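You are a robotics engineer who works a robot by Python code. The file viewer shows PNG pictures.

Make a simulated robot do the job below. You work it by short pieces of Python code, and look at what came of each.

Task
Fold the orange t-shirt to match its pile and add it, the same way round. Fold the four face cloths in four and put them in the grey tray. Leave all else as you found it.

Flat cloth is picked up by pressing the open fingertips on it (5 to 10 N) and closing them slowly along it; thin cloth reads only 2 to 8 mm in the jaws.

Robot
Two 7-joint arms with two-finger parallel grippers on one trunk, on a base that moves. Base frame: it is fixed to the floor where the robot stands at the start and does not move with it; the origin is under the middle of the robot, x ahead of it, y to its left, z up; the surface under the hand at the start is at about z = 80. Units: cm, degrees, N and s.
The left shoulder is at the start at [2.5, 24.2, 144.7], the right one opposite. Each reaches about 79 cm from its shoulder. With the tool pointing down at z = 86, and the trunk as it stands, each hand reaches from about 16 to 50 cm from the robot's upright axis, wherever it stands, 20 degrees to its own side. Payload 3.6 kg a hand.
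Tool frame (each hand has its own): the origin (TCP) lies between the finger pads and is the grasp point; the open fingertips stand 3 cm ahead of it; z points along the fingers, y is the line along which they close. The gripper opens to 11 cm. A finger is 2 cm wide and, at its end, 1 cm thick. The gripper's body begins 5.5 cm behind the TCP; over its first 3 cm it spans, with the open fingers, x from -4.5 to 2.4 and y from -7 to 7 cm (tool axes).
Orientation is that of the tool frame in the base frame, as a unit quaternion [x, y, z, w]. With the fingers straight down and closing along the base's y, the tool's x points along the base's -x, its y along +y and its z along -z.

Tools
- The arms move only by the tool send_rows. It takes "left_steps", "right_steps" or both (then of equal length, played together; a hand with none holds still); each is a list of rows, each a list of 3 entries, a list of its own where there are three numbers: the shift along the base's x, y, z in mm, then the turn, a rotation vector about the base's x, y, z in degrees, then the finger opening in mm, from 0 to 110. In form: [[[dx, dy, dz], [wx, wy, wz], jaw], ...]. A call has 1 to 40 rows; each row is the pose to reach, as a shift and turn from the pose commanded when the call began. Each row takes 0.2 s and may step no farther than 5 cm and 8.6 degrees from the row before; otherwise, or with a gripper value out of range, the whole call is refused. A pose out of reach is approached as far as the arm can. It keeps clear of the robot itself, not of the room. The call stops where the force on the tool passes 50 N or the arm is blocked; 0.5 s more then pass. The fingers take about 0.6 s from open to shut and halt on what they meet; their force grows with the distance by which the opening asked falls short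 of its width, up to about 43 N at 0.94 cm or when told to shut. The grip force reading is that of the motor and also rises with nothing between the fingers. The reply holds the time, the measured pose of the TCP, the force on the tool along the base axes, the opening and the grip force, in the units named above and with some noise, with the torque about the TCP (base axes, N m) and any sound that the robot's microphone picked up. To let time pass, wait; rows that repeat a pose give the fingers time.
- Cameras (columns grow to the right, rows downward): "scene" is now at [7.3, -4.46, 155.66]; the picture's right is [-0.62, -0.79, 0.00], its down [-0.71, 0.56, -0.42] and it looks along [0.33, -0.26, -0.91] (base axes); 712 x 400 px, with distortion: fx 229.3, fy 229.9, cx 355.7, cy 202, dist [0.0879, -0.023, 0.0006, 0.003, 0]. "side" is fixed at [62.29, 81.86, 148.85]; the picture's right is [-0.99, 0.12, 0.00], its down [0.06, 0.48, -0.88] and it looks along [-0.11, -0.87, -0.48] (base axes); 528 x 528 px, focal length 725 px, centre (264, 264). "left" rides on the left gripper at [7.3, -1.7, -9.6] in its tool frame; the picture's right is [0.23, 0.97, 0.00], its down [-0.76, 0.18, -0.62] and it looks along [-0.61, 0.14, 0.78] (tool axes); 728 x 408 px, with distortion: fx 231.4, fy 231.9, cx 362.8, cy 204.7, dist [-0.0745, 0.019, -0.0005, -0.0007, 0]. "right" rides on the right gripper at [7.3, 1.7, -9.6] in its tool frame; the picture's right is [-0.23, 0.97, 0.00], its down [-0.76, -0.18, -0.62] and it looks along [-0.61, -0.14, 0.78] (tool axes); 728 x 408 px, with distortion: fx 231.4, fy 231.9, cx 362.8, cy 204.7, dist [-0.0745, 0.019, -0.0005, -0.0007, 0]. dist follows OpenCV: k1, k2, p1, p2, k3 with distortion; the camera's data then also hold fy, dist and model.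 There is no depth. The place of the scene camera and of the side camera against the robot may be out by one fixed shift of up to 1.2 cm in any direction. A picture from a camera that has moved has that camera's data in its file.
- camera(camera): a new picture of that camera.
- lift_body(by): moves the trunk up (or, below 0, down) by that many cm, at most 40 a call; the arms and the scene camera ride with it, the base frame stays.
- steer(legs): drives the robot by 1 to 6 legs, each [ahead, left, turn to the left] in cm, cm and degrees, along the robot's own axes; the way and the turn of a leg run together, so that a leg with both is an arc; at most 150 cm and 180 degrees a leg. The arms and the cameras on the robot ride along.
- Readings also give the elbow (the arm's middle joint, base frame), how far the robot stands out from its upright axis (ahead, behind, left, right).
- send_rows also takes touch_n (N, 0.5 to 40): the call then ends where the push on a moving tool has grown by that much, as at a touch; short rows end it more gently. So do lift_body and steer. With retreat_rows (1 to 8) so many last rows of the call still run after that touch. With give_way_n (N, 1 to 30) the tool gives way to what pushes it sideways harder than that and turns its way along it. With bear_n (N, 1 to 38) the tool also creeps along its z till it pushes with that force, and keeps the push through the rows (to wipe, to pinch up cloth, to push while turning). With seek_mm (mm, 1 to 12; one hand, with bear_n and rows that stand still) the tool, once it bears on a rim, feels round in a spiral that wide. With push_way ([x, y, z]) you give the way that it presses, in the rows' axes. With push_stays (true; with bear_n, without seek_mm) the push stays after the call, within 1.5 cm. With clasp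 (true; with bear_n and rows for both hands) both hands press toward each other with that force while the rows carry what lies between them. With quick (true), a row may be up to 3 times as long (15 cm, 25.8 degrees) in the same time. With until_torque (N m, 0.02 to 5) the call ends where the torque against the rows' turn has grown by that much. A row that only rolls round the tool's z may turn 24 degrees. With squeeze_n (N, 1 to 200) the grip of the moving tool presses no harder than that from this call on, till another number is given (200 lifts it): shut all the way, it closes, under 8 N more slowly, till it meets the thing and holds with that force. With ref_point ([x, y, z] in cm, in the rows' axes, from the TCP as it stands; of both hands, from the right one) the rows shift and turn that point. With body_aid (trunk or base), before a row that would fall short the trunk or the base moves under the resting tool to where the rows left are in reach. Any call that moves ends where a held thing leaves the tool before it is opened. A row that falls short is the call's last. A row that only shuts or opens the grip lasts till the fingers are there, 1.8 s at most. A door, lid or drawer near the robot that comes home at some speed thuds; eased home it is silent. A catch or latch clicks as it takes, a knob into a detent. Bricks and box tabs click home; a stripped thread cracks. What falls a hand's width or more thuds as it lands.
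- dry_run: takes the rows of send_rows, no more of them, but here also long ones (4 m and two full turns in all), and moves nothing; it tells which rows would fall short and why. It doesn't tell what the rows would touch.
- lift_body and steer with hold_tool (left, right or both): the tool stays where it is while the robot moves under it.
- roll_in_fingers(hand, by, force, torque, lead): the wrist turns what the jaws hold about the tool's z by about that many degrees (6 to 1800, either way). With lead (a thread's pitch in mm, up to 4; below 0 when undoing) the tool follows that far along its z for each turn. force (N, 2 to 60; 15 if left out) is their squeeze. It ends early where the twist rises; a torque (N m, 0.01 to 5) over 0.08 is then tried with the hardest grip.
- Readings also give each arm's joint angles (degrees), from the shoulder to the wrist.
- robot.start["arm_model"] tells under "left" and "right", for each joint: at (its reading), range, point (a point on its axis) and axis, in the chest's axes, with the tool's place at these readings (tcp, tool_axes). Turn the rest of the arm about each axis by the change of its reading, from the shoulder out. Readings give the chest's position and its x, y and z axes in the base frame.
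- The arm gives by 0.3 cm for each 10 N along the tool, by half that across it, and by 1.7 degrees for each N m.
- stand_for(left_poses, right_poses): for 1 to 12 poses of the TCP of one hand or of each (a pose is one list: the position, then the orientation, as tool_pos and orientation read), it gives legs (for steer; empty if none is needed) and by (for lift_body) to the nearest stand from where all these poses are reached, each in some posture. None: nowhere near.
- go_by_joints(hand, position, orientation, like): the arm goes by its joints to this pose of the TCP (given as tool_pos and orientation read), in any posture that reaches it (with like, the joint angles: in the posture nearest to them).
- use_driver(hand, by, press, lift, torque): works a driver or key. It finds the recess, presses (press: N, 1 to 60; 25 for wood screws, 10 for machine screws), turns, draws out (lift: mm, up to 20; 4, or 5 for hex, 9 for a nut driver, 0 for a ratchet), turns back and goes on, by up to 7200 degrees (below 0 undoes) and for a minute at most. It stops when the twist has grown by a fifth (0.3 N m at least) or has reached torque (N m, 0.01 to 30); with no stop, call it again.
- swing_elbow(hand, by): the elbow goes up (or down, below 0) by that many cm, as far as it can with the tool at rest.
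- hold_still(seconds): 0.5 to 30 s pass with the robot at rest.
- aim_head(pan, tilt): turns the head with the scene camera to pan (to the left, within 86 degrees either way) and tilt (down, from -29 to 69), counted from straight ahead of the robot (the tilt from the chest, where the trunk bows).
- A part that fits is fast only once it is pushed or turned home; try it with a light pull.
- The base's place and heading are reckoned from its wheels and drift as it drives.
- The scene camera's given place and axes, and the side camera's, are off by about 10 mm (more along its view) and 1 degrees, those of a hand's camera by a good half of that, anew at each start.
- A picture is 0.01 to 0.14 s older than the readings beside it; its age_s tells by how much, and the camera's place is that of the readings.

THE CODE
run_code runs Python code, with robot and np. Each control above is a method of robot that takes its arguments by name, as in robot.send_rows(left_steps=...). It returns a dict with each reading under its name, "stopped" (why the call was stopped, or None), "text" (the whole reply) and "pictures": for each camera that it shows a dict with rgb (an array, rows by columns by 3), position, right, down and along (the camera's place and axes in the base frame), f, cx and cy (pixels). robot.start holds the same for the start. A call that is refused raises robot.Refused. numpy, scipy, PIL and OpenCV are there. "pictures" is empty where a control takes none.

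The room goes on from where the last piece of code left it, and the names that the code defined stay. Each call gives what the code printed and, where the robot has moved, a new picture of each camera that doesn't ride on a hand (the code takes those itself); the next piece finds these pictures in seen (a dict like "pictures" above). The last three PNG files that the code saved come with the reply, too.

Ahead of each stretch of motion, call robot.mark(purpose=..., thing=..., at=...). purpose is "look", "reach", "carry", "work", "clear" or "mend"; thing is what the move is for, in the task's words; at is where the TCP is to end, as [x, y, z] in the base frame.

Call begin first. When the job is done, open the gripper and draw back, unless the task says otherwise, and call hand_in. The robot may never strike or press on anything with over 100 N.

Request:
begin()

```text
The code runs in /workdir/runs/start0.
time_s: 0.0
left_tool_pos: [39.3, 11.6, 104.01]
left_orientation: [-0.001, 1.0, 0.0, -0.002]
left_wrist_force: [0.0, 0.0, 0.0]
left_wrist_torque: [0.0, 0.0, 0.0]
left_grip_width: 10.99
left_grip_force: 0.1
left_joint angles: [15.2, -4.9, -18.2, 95.8, 57.7, -144.8, 76.5]
left_elbow: [12.9, 20.6, 115.42]
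right_tool_pos: [37.73, -29.23, 104.24]
right_orientation: [0.001, 1.0, -0.002, 0.0]
right_wrist_force: [0.0, 0.0, 0.0]
right_wrist_torque: [0.0, 0.0, 0.0]
right_grip_width: 10.99
right_grip_force: 0.1
right_joint angles: [32.0, 50.7, -53.0, 104.1, 86.8, -103.4, 75.3]
right_elbow: [15.09, -46.89, 127.19]
trunk travel left (down, up): [-56.1, 20.2]
robot x, y, heading: [0.25, -0.04, 0.1]
stands out: [45.0, 27.0, 30.0, 55.0]
chest position: [0.52, -0.02, 144.73]
chest axes: [[0.9999, 0.0, -0.0131], [0.0, 1.0, 0.0001], [0.0131, -0.0001, 0.9999]]
head pan, tilt: [-38.1, 65.1]
at 0 s; pictures: scene, side
```

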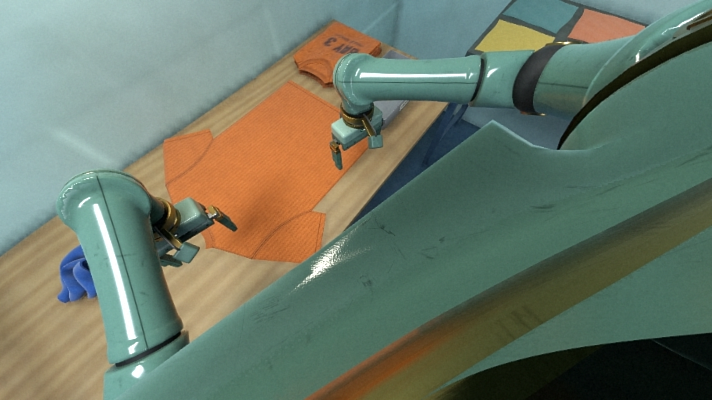

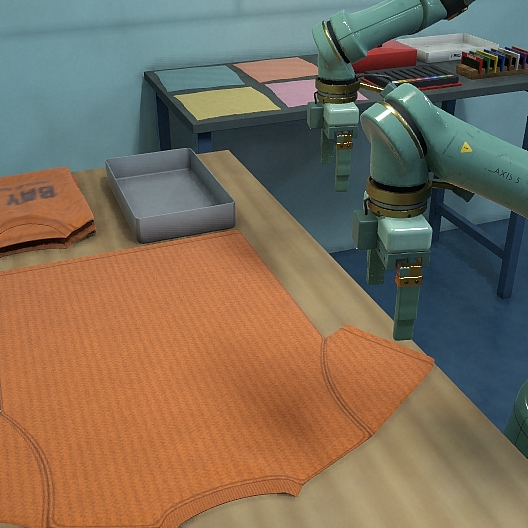

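```python
import numpy as np, cv2, json
from PIL import Image
print(robot.start.keys())
for k,v in robot.start.items():
    if k not in ('pictures','text'): print(k, v)
for n,p in robot.start['pictures'].items():
    print(n,{k:(v if k!='rgb' else v.shape) for k,v in p.items()})
def save(p,name,scale=1,crop=None):
    im=Image.fromarray(np.asarray(p['rgb'] if isinstance(p,dict) else p).astype(np.uint8))
    if crop: im=im.crop(crop)
    if scale!=1: im=im.resize((int(im.width*scale),int(im.height*scale)),Image.LANCZOS)
    im.save(name)
r=robot.camera(camera='left'); print(r.keys()); L0=r['pictures']['left']
r=robot.camera(camera='right'); R0=r['pictures']['right']
save(L0,'l0.png',2); save(R0,'r0.png',2)
save(robot.start['pictures']['scene'],'s0.png',2.5)
```

```text
dict_keys(['stopped', 'text', 'time_s', 'left_tool_pos', 'left_orientation', 'left_wrist_force', 'left_wrist_torque', 'left_grip_width', 'left_grip_force', 'left_joint angles', 'left_elbow', 'right_tool_pos', 'right_orientation', 'right_wrist_force', 'right_wrist_torque', 'right_grip_width', 'right_grip_force', 'right_joint angles', 'right_elbow', 'trunk travel left (down, up)', 'robot x, y, heading', 'stands out', 'chest position', 'chest axes', 'head pan, tilt', 'pictures', 'arm_model'])
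stopped None
time_s 0.0
left_tool_pos [39.3, 11.6, 104.01]
left_orientation [-0.001, 1.0, 0.0, -0.002]
left_wrist_force [0.0, 0.0, 0.0]
left_wrist_torque [0.0, 0.0, 0.0]
left_grip_width 10.99
left_grip_force 0.1
left_joint angles [15.2, -4.9, -18.2, 95.8, 57.7, -144.8, 76.5]
left_elbow [12.9, 20.6, 115.42]
right_tool_pos [37.73, -29.23, 104.24]
right_orientation [0.001, 1.0, -0.002, 0.0]
right_wrist_force [0.0, 0.0, 0.0]
right_wrist_torque [0.0, 0.0, 0.0]
right_grip_width 10.99
right_grip_force 0.1
right_joint angles [32.0, 50.7, -53.0, 104.1, 86.8, -103.4, 75.3]
right_elbow [15.09, -46.89, 127.19]
trunk travel left (down, up) [-56.1, 20.2]
robot x, y, heading [0.25, -0.04, 0.1]
stands out [45.0, 27.0, 30.0, 55.0]
chest position [0.52, -0.02, 144.73]
chest axes [[0.9999, 0.0, -0.0131], [0.0, 1.0, 0.0001], [0.0131, -0.0001, 0.9999]]
head pan, tilt [-38.1, 65.1]
arm_model {'left': {'at': [15.21, -4.87, -18.16, 95.79, 57.67, -144.84, 76.53], 'range': [[-66.0, 170.0], [-23.0, 147.0], [-147.0, 147.0], [2.0, 144.0], [-164.0, 164.0], [-164.0, 164.0], [-172.0, 172.0]], 'point': [[1.95, 17.39, 0.02], [1.95, 24.19, 0.02], [4.4, 23.39, -8.98], [12.77, 20.63, -29.17], [21.9, 17.52, -28.46], [39.11, 11.64, -21.2], [39.16, 11.64, -26.7]], 'axis': [[0.0, -1.0, 0.0001], [0.9649, 0.0, 0.2627], [-0.2618, 0.0851, 0.9614], [-0.322, -0.9467, -0.0039], [-0.8788, 0.3004, -0.3708], [-0.8464, -0.2033, 0.4923], [-0.0092, -0.0006, 1.0]], 'slides': [False, False, False, False, False, False, False], 'tcp': [39.28, 11.65, -40.2], 'tool_axes': [[-1.0, -0.0016, -0.0092], [-0.0016, 1.0, 0.0005], [0.0092, 0.0006, -1.0]]}, 'right': {'at': [31.98, 50.74, -53.02, 104.08, 86.77, -103.38, 75.31], 'range': [[-66.0, 170.0], [-23.0, 147.0], [-147.0, 147.0], [2.0, 144.0], [-164.0, 164.0], [-164.0, 164.0], [-172.0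, 172.0]], 'point': [[1.95, -17.35, 0.03], [1.95, -24.15, 0.03], [5.09, -31.4, -4.99], [14.86, -46.84, -17.31], [23.14, -42.41, -19.61], [37.46, -29.12, -20.97], [37.53, -29.14, -26.47]], 'axis': [[0.0, -1.0, 0.0001], [-0.848, -0.0001, -0.5299], [0.3354, -0.7743, -0.5366], [0.4306, -0.3806, 0.8184], [0.7311, 0.6788, -0.069], [0.8442, -0.2221, -0.4878], [0.0137, -0.0036, -0.9999]], 'slides': [False, False, False, False, False, False, False], 'tcp': [37.72, -29.19, -39.96], 'tool_axes': [[-0.9999, 0.0009, -0.0137], [0.0009, 1.0, -0.0036], [0.0137, -0.0036, -0.9999]]}}
scene {'position': array([  7.3 ,  -4.46, 155.66]), 'right': array([-6.171e-01, -7.869e-01,  1.000e-04]), 'down': array([-0.7141,  0.5599, -0.4202]), 'along': array([ 0.3306, -0.2594, -0.9074]), 'f': 229.3, 'cx': 355.7, 'cy': 202.0, 'fy': 229.9, 'dist': array([ 0.0879, -0.023 ,  0.0006,  0.003 ,  0.    ]), 'model': 'radial', 'age_s': 0.05, 'rgb': (400, 712, 3)}
right {'position': array([ 30.44, -27.47, 113.79]), 'right': array([ 0.2274,  0.9738, -0.0044]), 'down': array([ 0.7611, -0.1749,  0.6246]), 'along': array([ 0.6075, -0.1453, -0.781 ]), 'f': 231.4, 'cx': 362.8, 'cy': 204.7, 'fy': 231.9, 'dist': array([-0.0745,  0.019 , -0.0005, -0.0007,  0.    ]), 'model': 'radial', 'age_s': 0.026, 'rgb': (408, 728, 3)}
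left {'position': array([ 32.  ,   9.87, 113.53]), 'right': array([-2.296e-01,  9.733e-01,  5.000e-04]), 'down': array([0.7637, 0.1799, 0.62  ]), 'along': array([ 0.6033,  0.1427, -0.7847]), 'f': 231.4, 'cx': 362.8, 'cy': 204.7, 'fy': 231.9, 'dist': array([-0.0745,  0.019 , -0.0005, -0.0007,  0.    ]), 'model': 'radial', 'age_s': 0.048, 'rgb': (408, 728, 3)}
side {'position': array([ 62.29,  81.86, 148.85]), 'right': array([-0.9923,  0.1236,  0.    ]), 'down': array([ 0.0598,  0.4802, -0.8751]), 'along': array([-0.1082, -0.8684, -0.4839]), 'f': 725.3, 'cx': 264.0, 'cy': 264.0, 'age_s': 0.095, 'rgb': (528, 528, 3)}
dict_keys(['stopped', 'text', 'taken', 'pictures'])
at 0 s; pictures: l0.png, r0.png, s0.png
```

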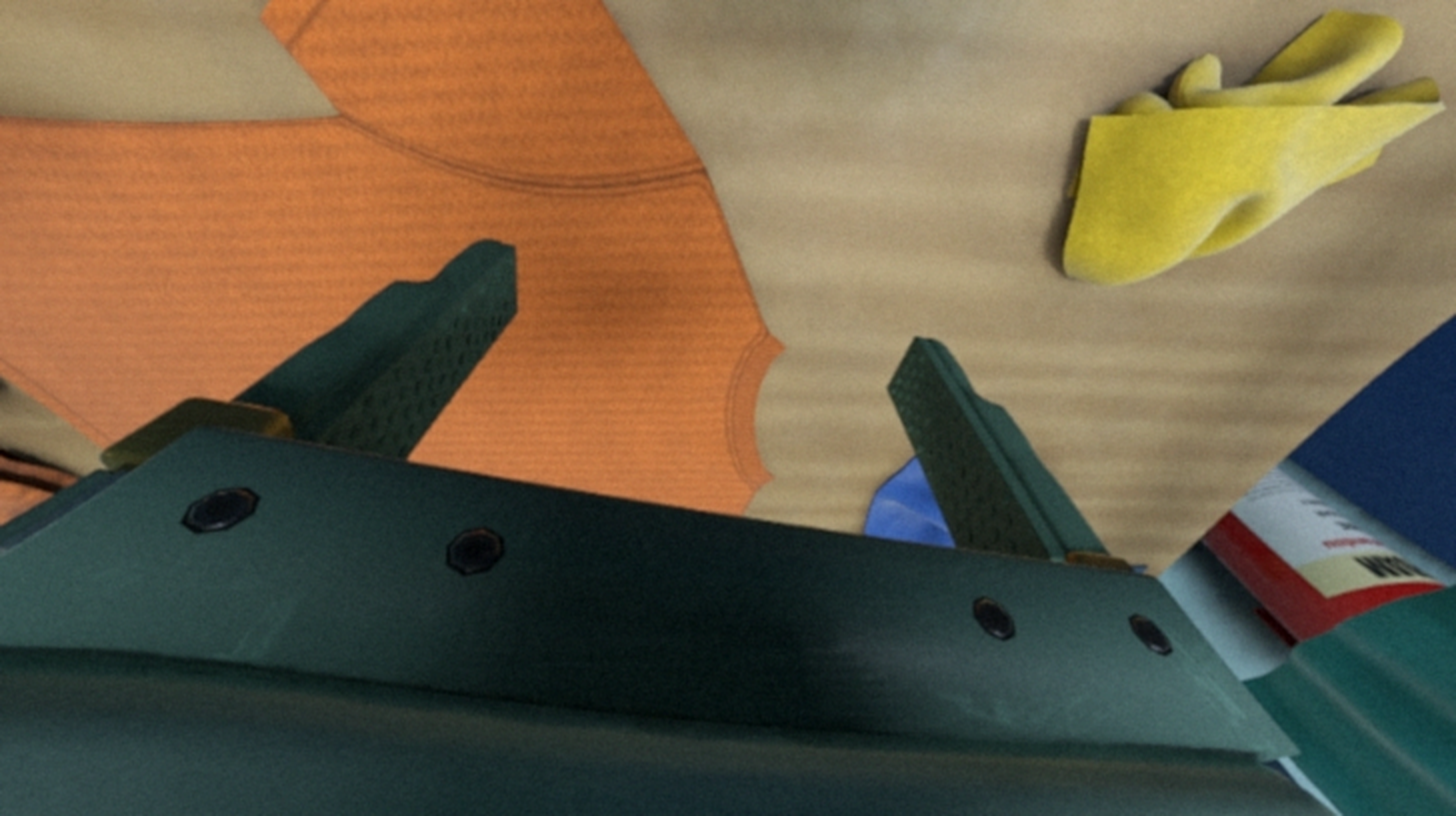

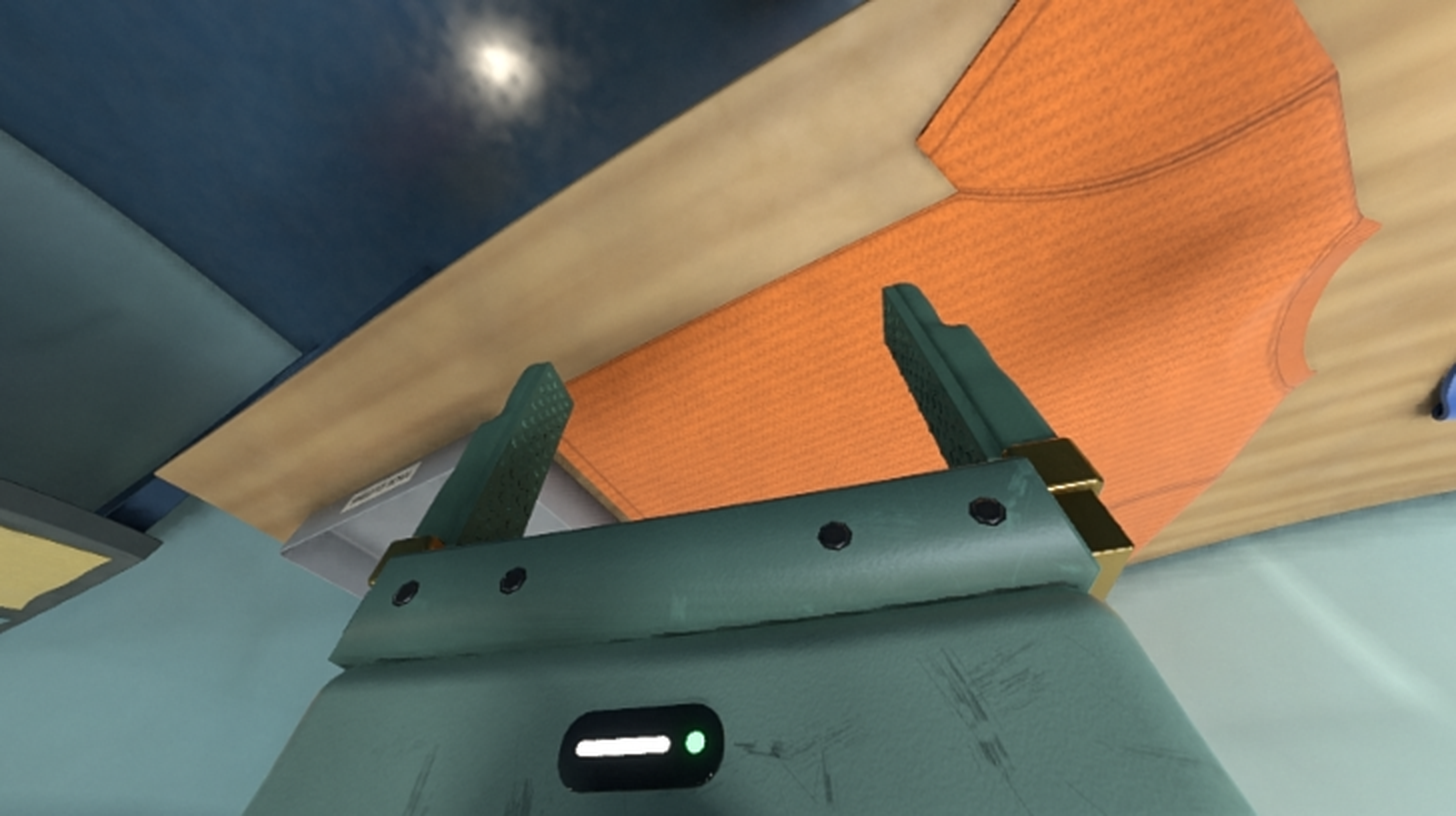

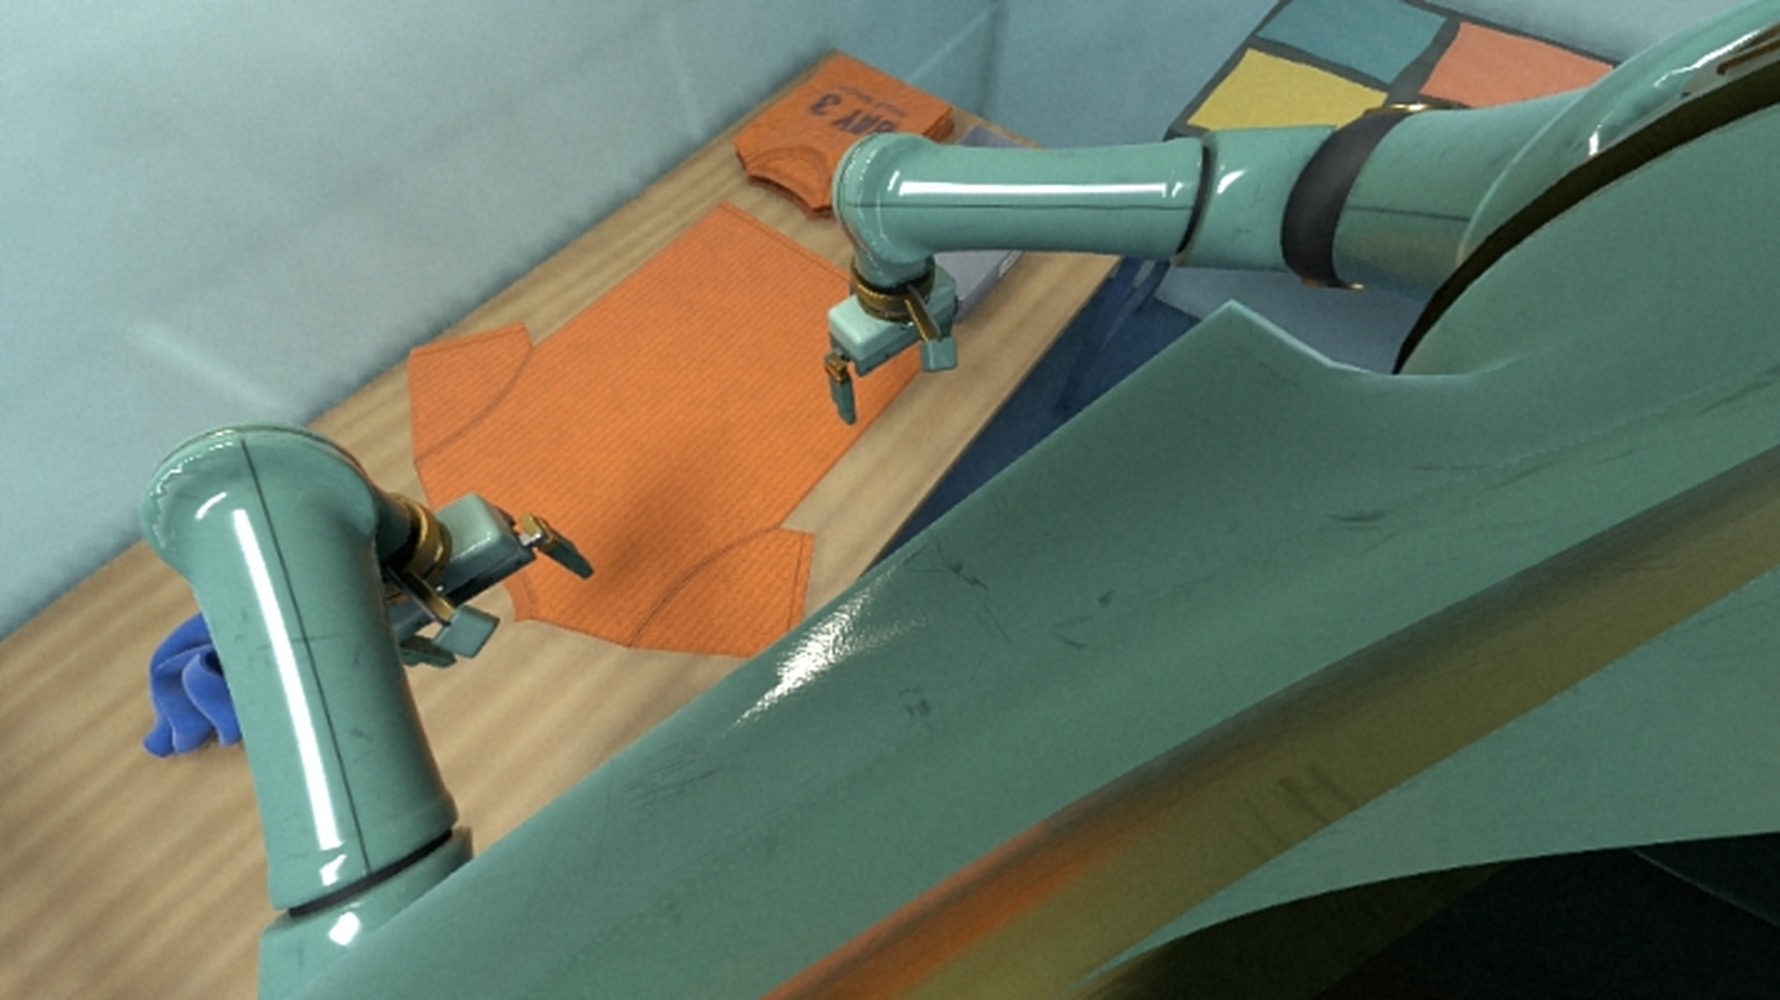

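```python
def Kd(p):
    K=np.array([[p['f'],0,p['cx']],[0,p.get('fy',p['f']),p['cy']],[0,0,1.]])
    d=np.array(p.get('dist',np.zeros(5)),float)
    return K,d
def Rm(p): return np.array([p['right'],p['down'],p['along']],float)
def proj(p,X):
    X=np.asarray(X,float); sh=X.shape[:-1]
    c=(X.reshape(-1,3)-p['position'])@Rm(p).T
    K,d=Kd(p)
    z=c[:,2]; x=c[:,0]/z; y=c[:,1]/z; r2=x*x+y*y
    k=1+d[0]*r2+d[1]*r2**2+d[4]*r2**3
    xd=x*k+2*d[2]*x*y+d[3]*(r2+2*x*x); yd=y*k+d[2]*(r2+2*y*y)+2*d[3]*x*y
    u=K[0,0]*xd+K[0,2]; v=K[1,1]*yd+K[1,2]
    lim=3.3 if d[0]>0 else 4.5
    bad=(z<=0)|(r2>lim)
    u[bad]=-1e4; v[bad]=-1e4
    return np.stack([u,v],-1).reshape(*sh,2)
def ray(p,u,v):
    K,d=Kd(p)
    n=cv2.undistortPointsIter(np.array([[[u,v]]],float),K,d,None,None,(cv2.TERM_CRITERIA_COUNT|cv2.TERM_CRITERIA_EPS,100,1e-9))[0,0]
    w=np.array([n[0],n[1],1.])@Rm(p)
    return w/np.linalg.norm(w)
def unp(p,u,v,z=80.):
    w=ray(p,u,v); t=(z-p['position'][2])/w[2]
    return p['position']+t*w
def tri(*obs):
    A=np.zeros((3,3));b=np.zeros(3)
    for p,u,v in obs:
        w=ray(p,u,v);M=np.eye(3)-np.outer(w,w);A+=M;b+=M@p['position']
    X=np.linalg.solve(A,b)
    return X,[float(np.linalg.norm(np.cross(X-p['position'],ray(p,u,v)))) for p,u,v in obs]
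def ortho(p,xr,yr,z=80.,s=8,grid=10,name=None):
    # plan view: x up, y to the left
    xs=np.arange(xr[1],xr[0],-1/s); ys=np.arange(yr[1],yr[0],-1/s)
    Y,X=np.meshgrid(ys,xs)
    uv=proj(p,np.stack([X,Y,np.full_like(X,z)],-1)).astype(np.float32)
    im=cv2.remap(np.ascontiguousarray(p['rgb']).astype(np.uint8),uv[...,0],uv[...,1],cv2.INTER_CUBIC)
    if grid:
        ov=im.copy()
        for gx in np.arange(np.ceil(xr[0]/grid)*grid,xr[1],grid):
            r=int(round((xr[1]-gx)*s)); cv2.line(ov,(0,r),(im.shape[1],r),(255,255,255),1)
        for gy in np.arange(np.ceil(yr[0]/grid)*grid,yr[1],grid):
            c=int(round((yr[1]-gy)*s)); cv2.line(ov,(c,0),(c,im.shape[0]),(255,255,255),1)
        im=cv2.addWeighted(im,0.7,ov,0.3,0)
        for gx in np.arange(np.ceil(xr[0]/grid)*grid,xr[1],grid):
            r=int(round((xr[1]-gx)*s)); cv2.putText(im,f'{gx:g}',(2,r-2),cv2.FONT_HERSHEY_SIMPLEX,0.45,(255,255,0),1,cv2.LINE_AA)
        for gy in np.arange(np.ceil(yr[0]/grid)*grid,yr[1],grid):
            c=int(round((yr[1]-gy)*s)); cv2.putText(im,f'{gy:g}',(c+2,12),cv2.FONT_HERSHEY_SIMPLEX,0.45,(255,255,0),1,cv2.LINE_AA)
    if name: Image.fromarray(im).save(name)
    return im
S0=robot.start['pictures']['scene']; D0=robot.start['pictures']['side']
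ortho(S0,(-50,110),(-170,70),s=6,name='o_s.png')
ortho(D0,(-50,110),(-170,70),s=6,name='o_d.png')
save(D0,'d0.png',3)
```

```text
at 0 s; pictures: o_s.png, o_d.png, d0.png
```

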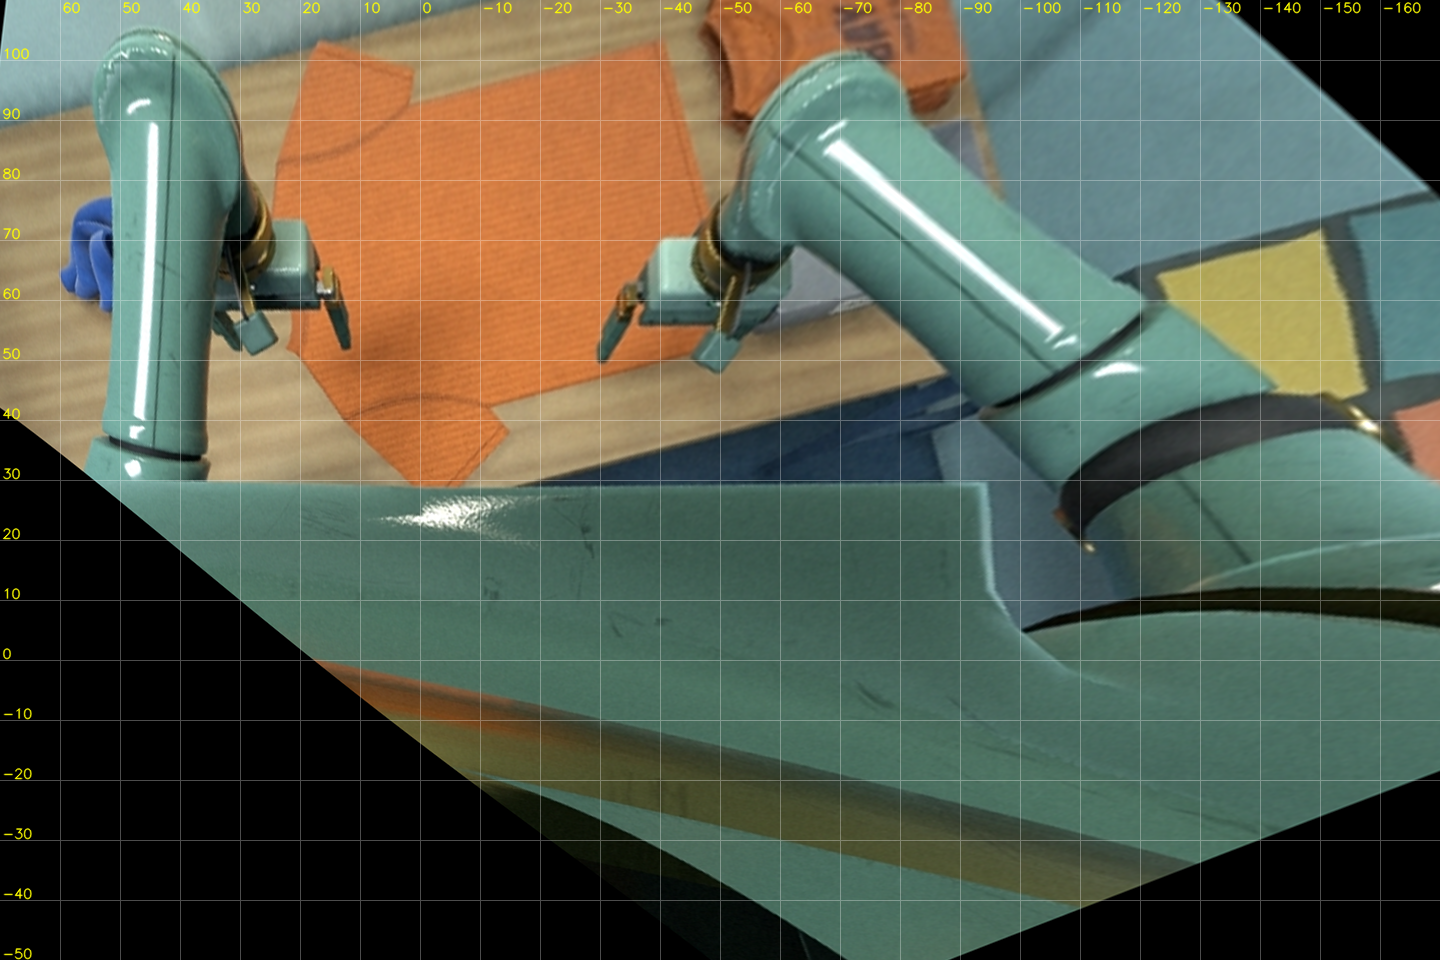

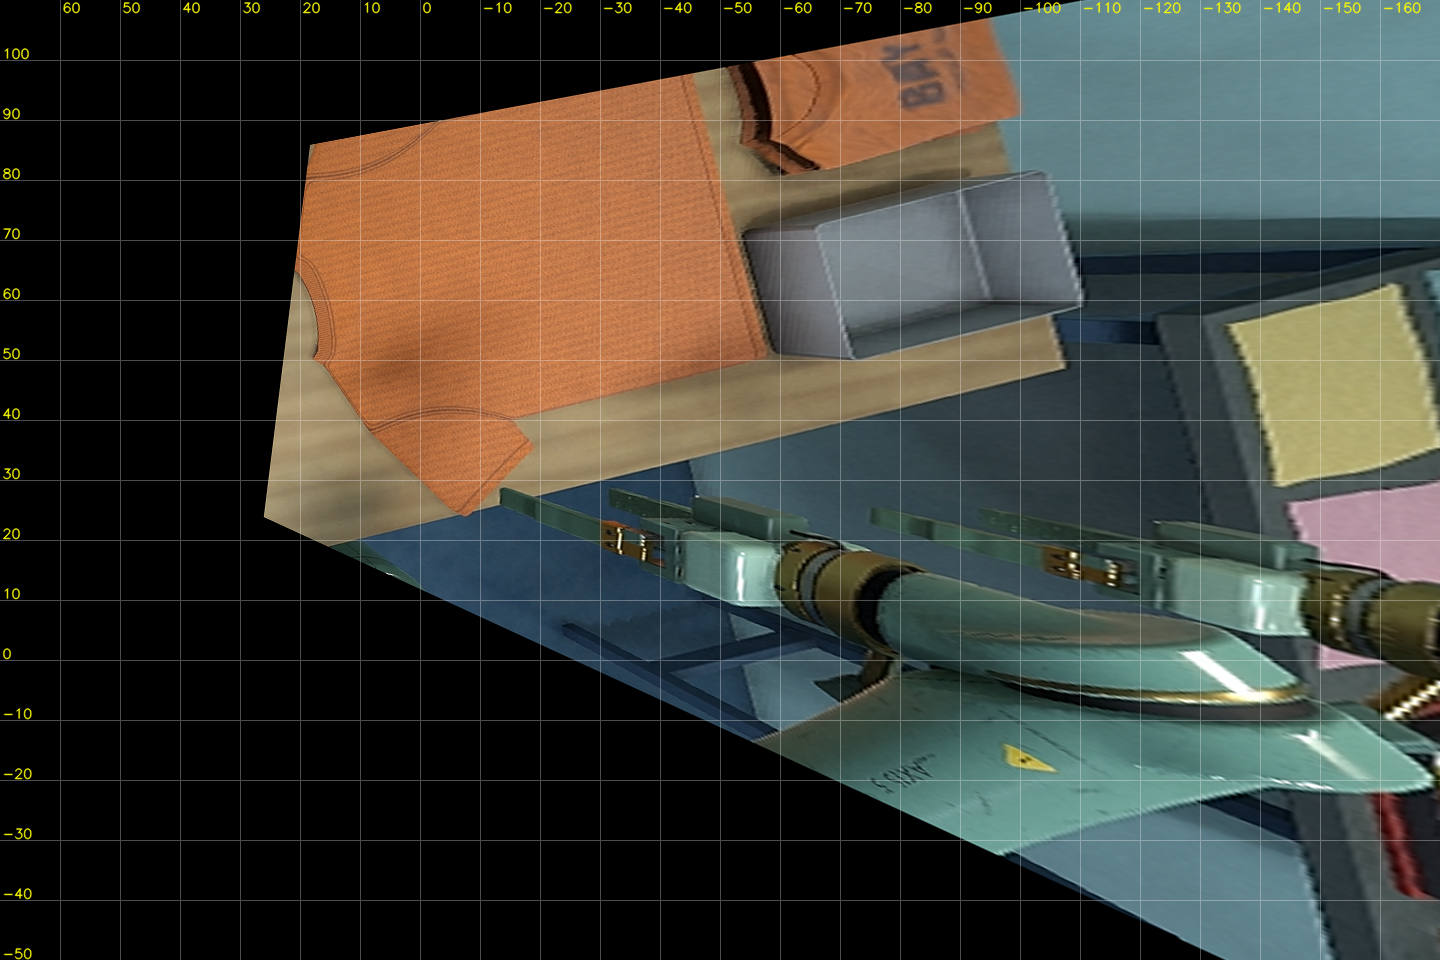

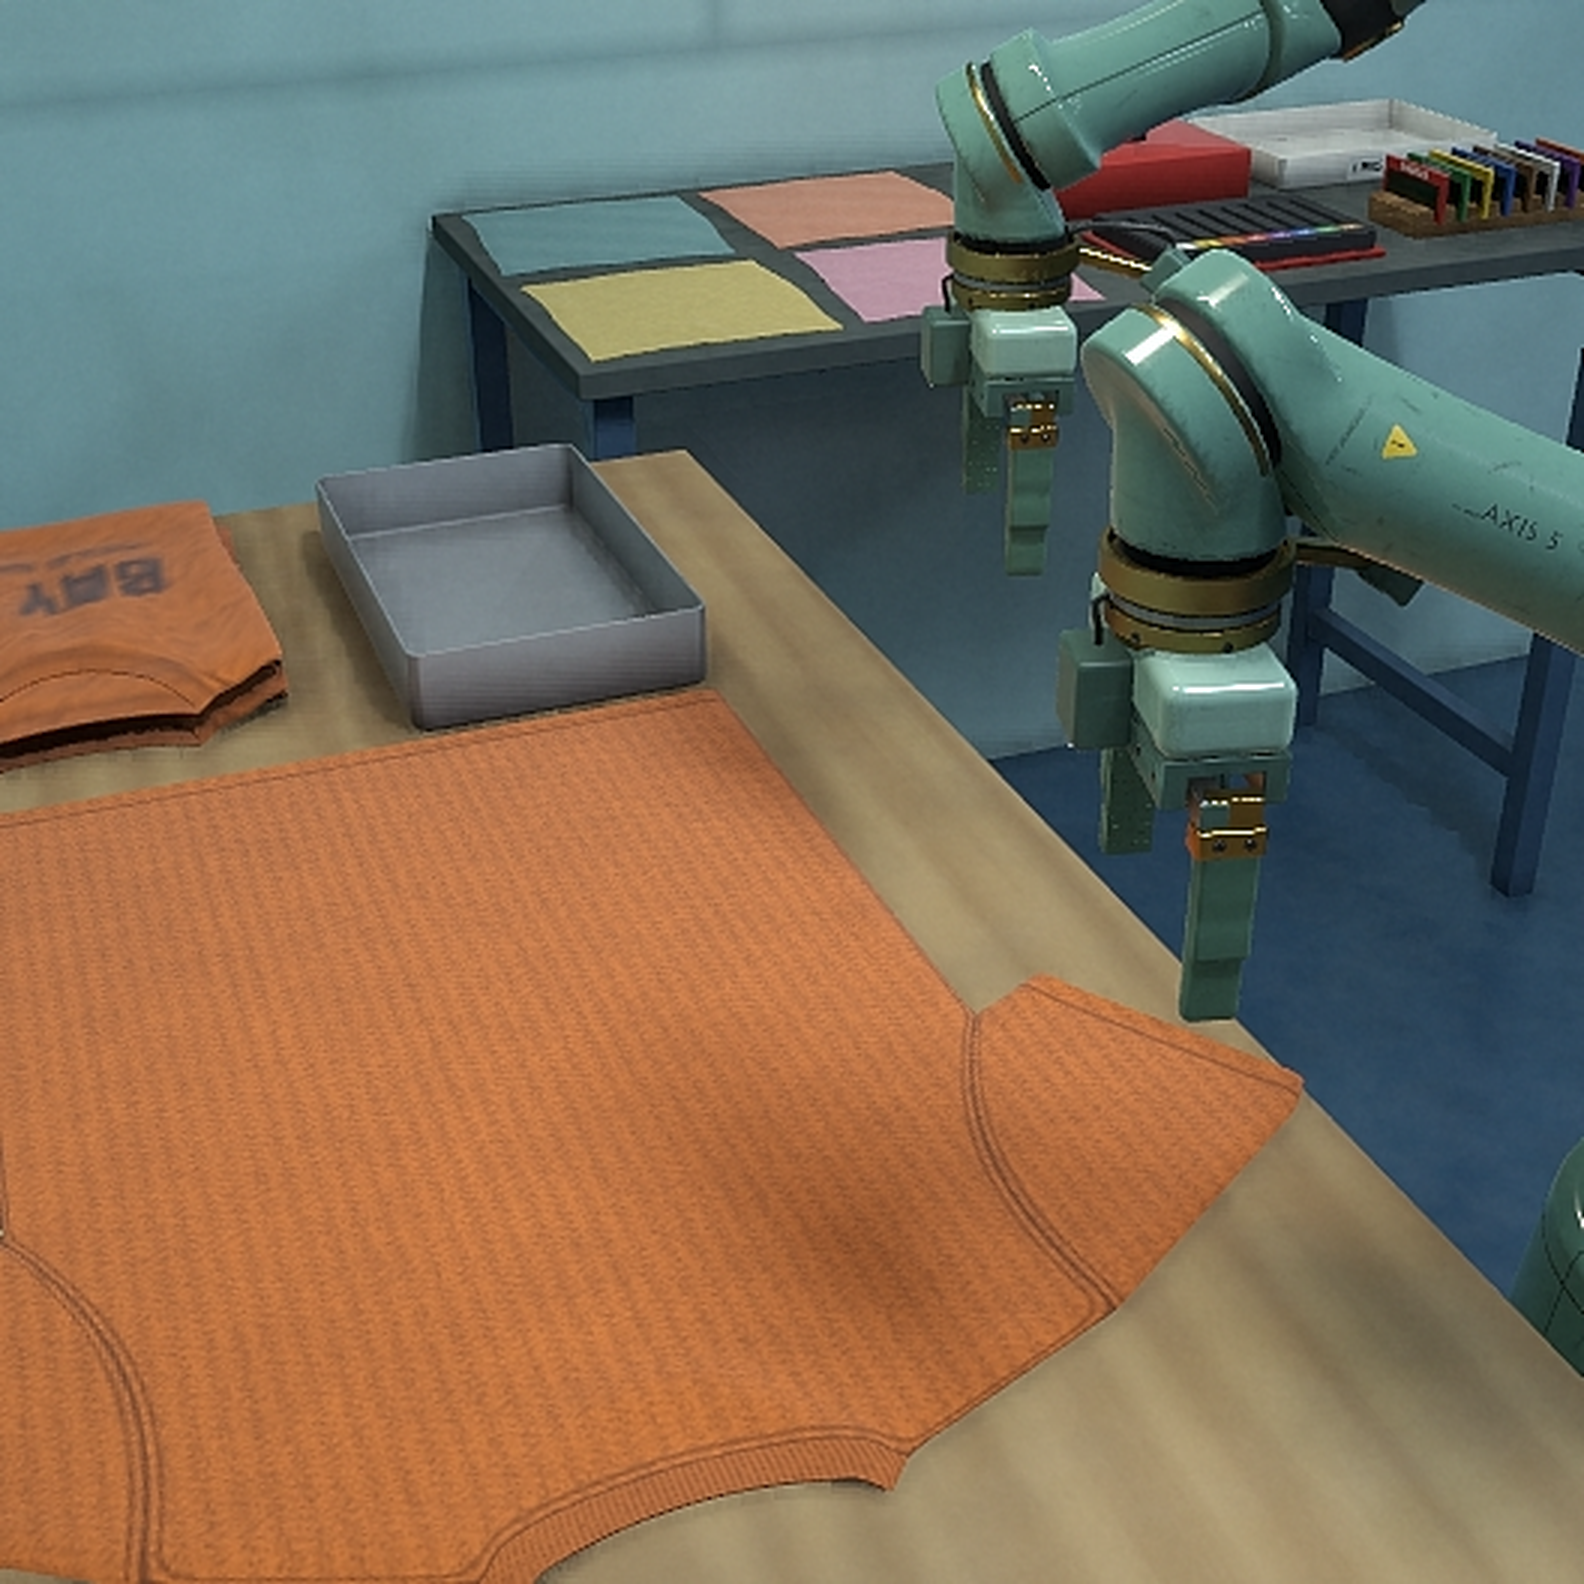

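```python
from scipy.spatial.transform import Rotation as Rot
def Qd(yaw=0,tilt=0,roll=0):
    # tool down, closing along y; tilt: fingers lean to +x(of the yawed frame)
    return (Rot.from_euler('z',yaw,degrees=True)*Rot.from_euler('y',-tilt,degrees=True)*Rot.from_euler('z',roll,degrees=True)*Rot.from_quat([0,1,0,0]))
for x in (45,55,60,65,70,75,80,90):
    for t in (0,30,50):
        r=robot.stand_for(left_poses=[[x,24,83]+list(Qd(0,t).as_quat())])
        print(x,t,r['text'][:300].replace('\n',' | '))
r=robot.dry_run(left_steps=[[[300,100,-200],[0,0,0],110]]); print(r)
```

```text
45 0 legs: [] | by: -20.0
45 30 legs: [] | by: -10.0
45 50 legs: [] | by: -10.0
55 0 legs: [] | by: -30.0
55 30 legs: [] | by: -20.0
55 50 legs: [] | by: -20.0
60 0 legs: [] | by: -40.0
60 30 legs: [] | by: -30.0
60 50 legs: [] | by: -30.0
65 0 legs: [] | by: -50.0
65 30 legs: [] | by: -40.0
65 50 legs: [] | by: -30.0
70 0 legs: [[15.0, 0.0, 0.0]] | by: -30.0
70 30 legs: [] | by: -40.0
70 50 legs: [] | by: -40.0
75 0 legs: [[15.0, 0.0, 0.0], [0.0, 0.0, -15.0]] | by: -30.0
75 30 legs: [] | by: -50.0
75 50 legs: [[7.5, 0.0, 0.0]] | by: -30.0
80 0 legs: [[15.0, -7.5, 0.0], [0.0, 0.0, -30.0]] | by: -30.0
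80 30 legs: [[15.0, 0.0, 0.0]] | by: -30.0
80 50 legs: [] | by: -50.0
90 0 legs: None | by: None
90 30 legs: [[15.0, -7.5, 0.0], [0.0, 0.0, -30.0]] | by: -30.0
90 50 legs: [[15.0, -7.5, 0.0], [0.0, 0.0, -30.0]] | by: -30.0
{'stopped': None, 'text': 'left hand would fall short: row 1 (row 1: the arm is stretched; short by 19.8 cm and 0.0 degrees; the last pose is in reach with the trunk moved by -45.0 cm; with body_aid the robot looks for a place from which the rows are in reach)', 'left hand would fall short': 'row 1 (row 1: the arm is stretched; short by 19.8 cm and 0.0 degrees; the last pose is in reach with the trunk moved by -45.0 cm; with body_aid the robot looks for a place from which the rows are in reach)', 'pictures': {}}
at 0 s; pictures: scene, side
```

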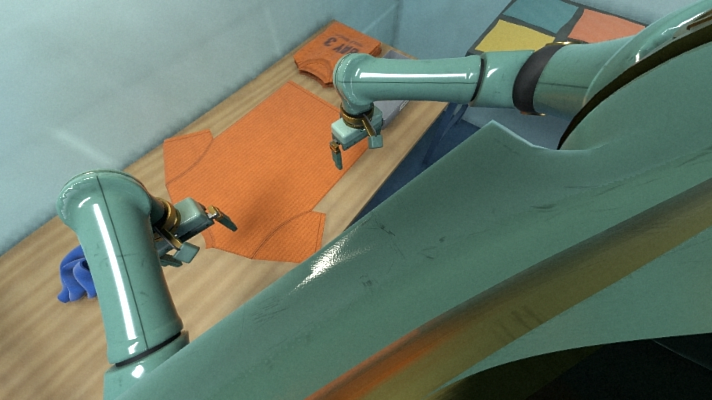

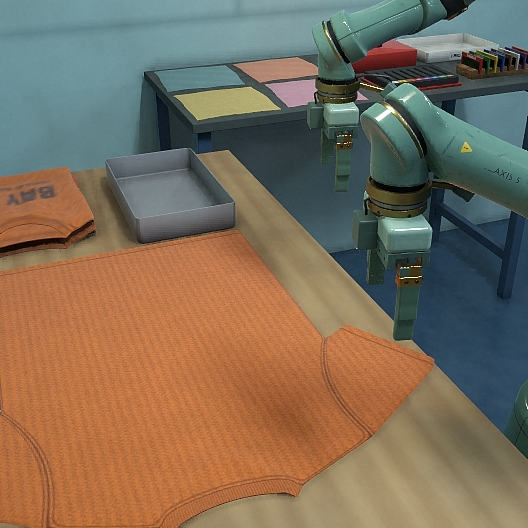

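```python
from scipy.optimize import least_squares
def sc(pts,s): return {k:((u+0.5)/s-0.5,(v+0.5)/s-0.5) for k,(u,v) in pts.items()}
obs={'side':sc(dict(nsU=(1301,1080),nsL=(1042,974),nA=(975,1015),nS=(1117,1308),nC=(890,1490),nH=(716,690),fA=(2,1240),tc=(686,449),t1=(320,483),t2=(568,444),t3=(704,605),t4=(414,656)),3),
'scene':sc(dict(nsL=(815,533),nA=(780,526),nS=(632,648),nC=(516,621),fA=(533,345),fsL=(524,323),fsU=(410,350),fS=(415,461),fH=(727,201)),2.5),
'left':sc(dict(nsL=(262,17),nA=(339,116),nS=(707,168),nC=(786,346),fC=(775,477)),2),
'right':sc(dict(nsL=(917,141),nA=(958,192),nS=(1339,71),nC=(1382,225),fC=(1316,372),tc=(155,473),t2=(281,552)),2)}
cams={'side':D0,'scene':S0,'left':L0,'right':R0}
for c in cams:
    print(c,{k:np.round(unp(cams[c],*uv)[:2],1).tolist() for k,uv in obs[c].items()})
def corr(p,x):
    # x: rotation vector (deg) in camera axes, shift (cm) in camera axes
    q=dict(p); R=Rm(p); R2=Rot.from_rotvec(np.radians(x[:3])).as_matrix().T@R
    q['right'],q['down'],q['along']=R2; q['position']=p['position']+np.array(x[3:6])@R
    return q
names=sorted({k for o in obs.values() for k in o})
X0={}
for c in cams:
    for k,uv in obs[c].items(): X0[k]=unp(cams[c],*uv,86 if k in('t1','t2','t3','t4') else 80)[:2]
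cl=list(cams)
def res(x):
    out=[];zt=x[24];zr=x[25]
    P={k:np.r_[x[26+2*i:28+2*i],zr if k in('t1','t2','t3','t4') else (zt-0.3 if k=='tc' else zt)] for i,k in enumerate(names)}
    for j,c in enumerate(cl):
        q=corr(cams[c],x[6*j:6*j+6])
        for k,uv in obs[c].items(): out+=list((proj(q,P[k])-uv)/0.7)
        sg=(0.7,0.8) if c in('side','scene') else (0.4,0.4)
        out+=list(x[6*j:6*j+3]/sg[0])+list(x[6*j+3:6*j+6]/sg[1])
    out.append((zt-80.3)/0.6)
    return np.array(out)
x0=np.r_[np.zeros(24),80.3,86,np.concatenate([X0[k] for k in names])]
s=least_squares(res,x0); x=s.x
print(s.cost); CAL={c:x[6*j:6*j+6] for j,c in enumerate(cl)}
for c in cl: print(c,np.round(CAL[c],2))
print(x[24:26]); PT={k:x[26+2*i:28+2*i] for i,k in enumerate(names)}
for k in names: print(k,np.round(PT[k],1))
```

```text
side {'nsU': [24.2, -7.3], 'nsL': [35.5, -18.9], 'nA': [40.1, -15.3], 'nS': [38.2, 8.5], 'nC': [50.3, 18.0], 'nH': [50.5, -57.5], 'fA': [89.8, -2.7], 'tc': [48.6, -107.5], 't1': [81.3, -102.8], 't2': [59.2, -110.2], 't3': [50.0, -72.4], 't4': [72.1, -65.9]}
scene {'nsL': [38.1, -15.1], 'nA': [42.1, -11.8], 'nS': [39.6, 12.4], 'nC': [51.9, 22.2], 'fA': [93.0, 1.8], 'fsL': [98.0, 1.0], 'fsU': [103.1, 17.0], 'fS': [83.0, 23.7], 'fH': [102.9, -40.6]}
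left {'nsL': [35.9, -16.7], 'nA': [40.2, -13.7], 'nS': [38.2, 10.1], 'nC': [50.0, 19.3], 'fC': [65.3, 23.0]}
right {'nsL': [37.7, -16.5], 'nA': [41.5, -13.6], 'nS': [39.3, 8.9], 'nC': [50.6, 17.8], 'fC': [64.8, 21.2], 'tc': [51.1, -99.8], 't2': [67.2, -98.1]}
22.00962419062073
side [-0.63 -0.66 -0.09  0.56  0.21 -0.24]
scene [-0.1   0.95  0.25 -0.01 -0.14  1.74]
left [-0.27  0.34 -0.36 -0.02  0.44  0.83]
right [-0.18  0.15  0.41 -0.35 -0.06 -1.25]
[79.93303227 85.41837832]
fA [90.3 -0.4]
fC [65.9 23.4]
fH [ 99.9 -41.9]
fS [80.8 20.8]
fsL [95.3 -1.4]
fsU [100.1  14.1]
nA [ 41.2 -13.1]
nC [50.9 19.7]
nH [ 52.1 -53.5]
nS [39.1 10.3]
nsL [ 37.1 -16.2]
nsU [25.6 -5.2]
t1 [ 80.9 -82.5]
t2 [ 61.2 -88.6]
t3 [ 52.6 -55.8]
t4 [ 72.4 -50.1]
tc [  50.7 -102. ]
at 0 s; pictures: none, as the robot has not moved
```

```python
TH=14.4; cT,sT=np.cos(np.radians(TH)),np.sin(np.radians(TH)); D_EDGE=23.7
def T2B(u,v,z=None):
    p=[(u+D_EDGE)*cT-v*sT,(u+D_EDGE)*sT+v*cT]
    return np.array(p+([z] if z is not None else []))
def B2T(p):
    return np.array([p[0]*cT+p[1]*sT-D_EDGE,-p[0]*sT+p[1]*cT]+list(p[2:]))
ST=dict(robot.start)
def upd(r,show=True):
    for k,v in r.items():
        if k not in('pictures','text','stopped'): ST[k]=v
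    if show:
        print('t',ST['time_s'],'stopped',r.get('stopped'))
        for h in('left','right'):
            print(' ',h,'T',np.round(B2T(ST[h+'_tool_pos']),2),'F',ST[h+'_wrist_force'],'w',ST[h+'_grip_width'],'g',ST[h+'_grip_force'],'elb',np.round(B2T(ST[h+'_elbow']),1),'q',ST[h+'_joint angles'])
        print('  base',ST['robot x, y, heading'],np.round(B2T(ST['robot x, y, heading'][:2]),1),'chest',ST['chest position'],ST['chest axes'][0],'out',ST['stands out'])
        ex={k:v for k,v in r.items() if k not in robot.start}
        if ex: print('  ',ex)
    return r
def leg_to(x,y,h):
    x0,y0,h0=ST['robot x, y, heading']; t=(h-h0+180)%360-180
    a=np.radians(h0+t/2); d=np.array([x-x0,y-y0])
    k=1 if abs(t)<1e-3 else np.radians(t/2)/np.sin(np.radians(t/2))
    return [float(k*(d[0]*np.cos(a)+d[1]*np.sin(a))),float(k*(-d[0]*np.sin(a)+d[1]*np.cos(a))),float(t)]
tg=T2B(-23.7,-30); lg=leg_to(tg[0],tg[1],TH); print(tg,lg)
robot.mark(purpose='reach',thing='orange t-shirt',at=[42.6,-8.0,104])
r=upd(robot.steer(legs=[lg]))
r=upd(robot.aim_head(pan=-8,tilt=50),False)
```

```text
[  7.46069661 -29.05749483] [3.500146242039174, -29.772694892901438, 14.300000000000011]
t 2.3 stopped None
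  left T [ 15.32 -17.91 103.98] F [0.4, -0.3, 0.0] w 10.99 g 0.1 elb [-11.1  -8.8 115.4] q [15.2, -4.8, -18.2, 95.7, 57.6, -144.8, 76.5]
  right T [ 13.76 -58.77 104.2 ] F [0.2, -0.7, 0.1] w 10.99 g 0.0 elb [ -8.9 -76.3 127.2] q [32.0, 50.7, -53.0, 104.1, 86.9, -103.4, 75.3]
  base [7.42, -28.82, 14.4] [-23.7 -29.8] chest [7.6, -28.68, 144.75] [0.9685, 0.2485, -0.0136] out [45.0, 29.0, 30.0, 55.0]
at 4 s; pictures: scene, side
```

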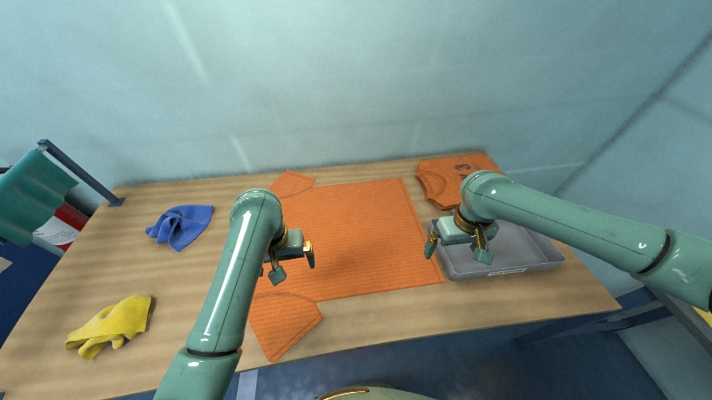

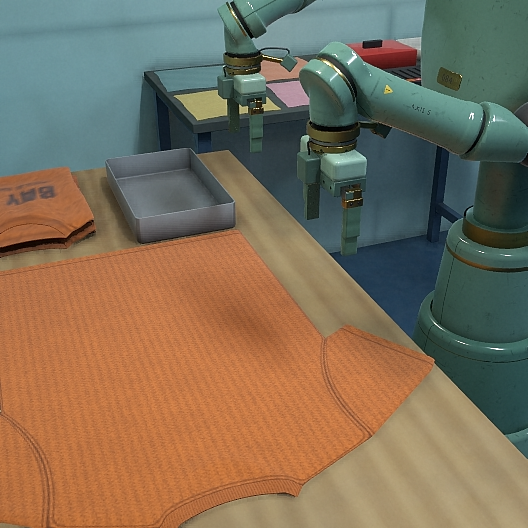

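```python
def cam(n,k=1):
    ps=[robot.camera(camera=n)['pictures'][n] for _ in range(k)]
    p=dict(ps[-1])
    if k>1: p['rgb']=np.mean([q['rgb'].astype(float) for q in ps],0).round().astype(np.uint8)
    return p
def toT(p):
    q=dict(p); Rz=np.array([[cT,sT,0],[-sT,cT,0],[0,0,1]])
    for k in('right','down','along'): q[k]=Rz@np.array(p[k])
    q['position']=B2T(p['position']); return q
def camT(n,k=1): return toT(corr(cam(n,k),CAL[n]))
S1=camT('scene',4); D1=camT('side',4); R1=camT('right',3); L1=camT('left',3)
ortho(S1,(-15,95),(-125,95),s=7,name='a.png')
save(D1,'b.png',3)
save(R1,'c.png',2)
```

```text
at 4 s; pictures: a.png, b.png, c.png
```

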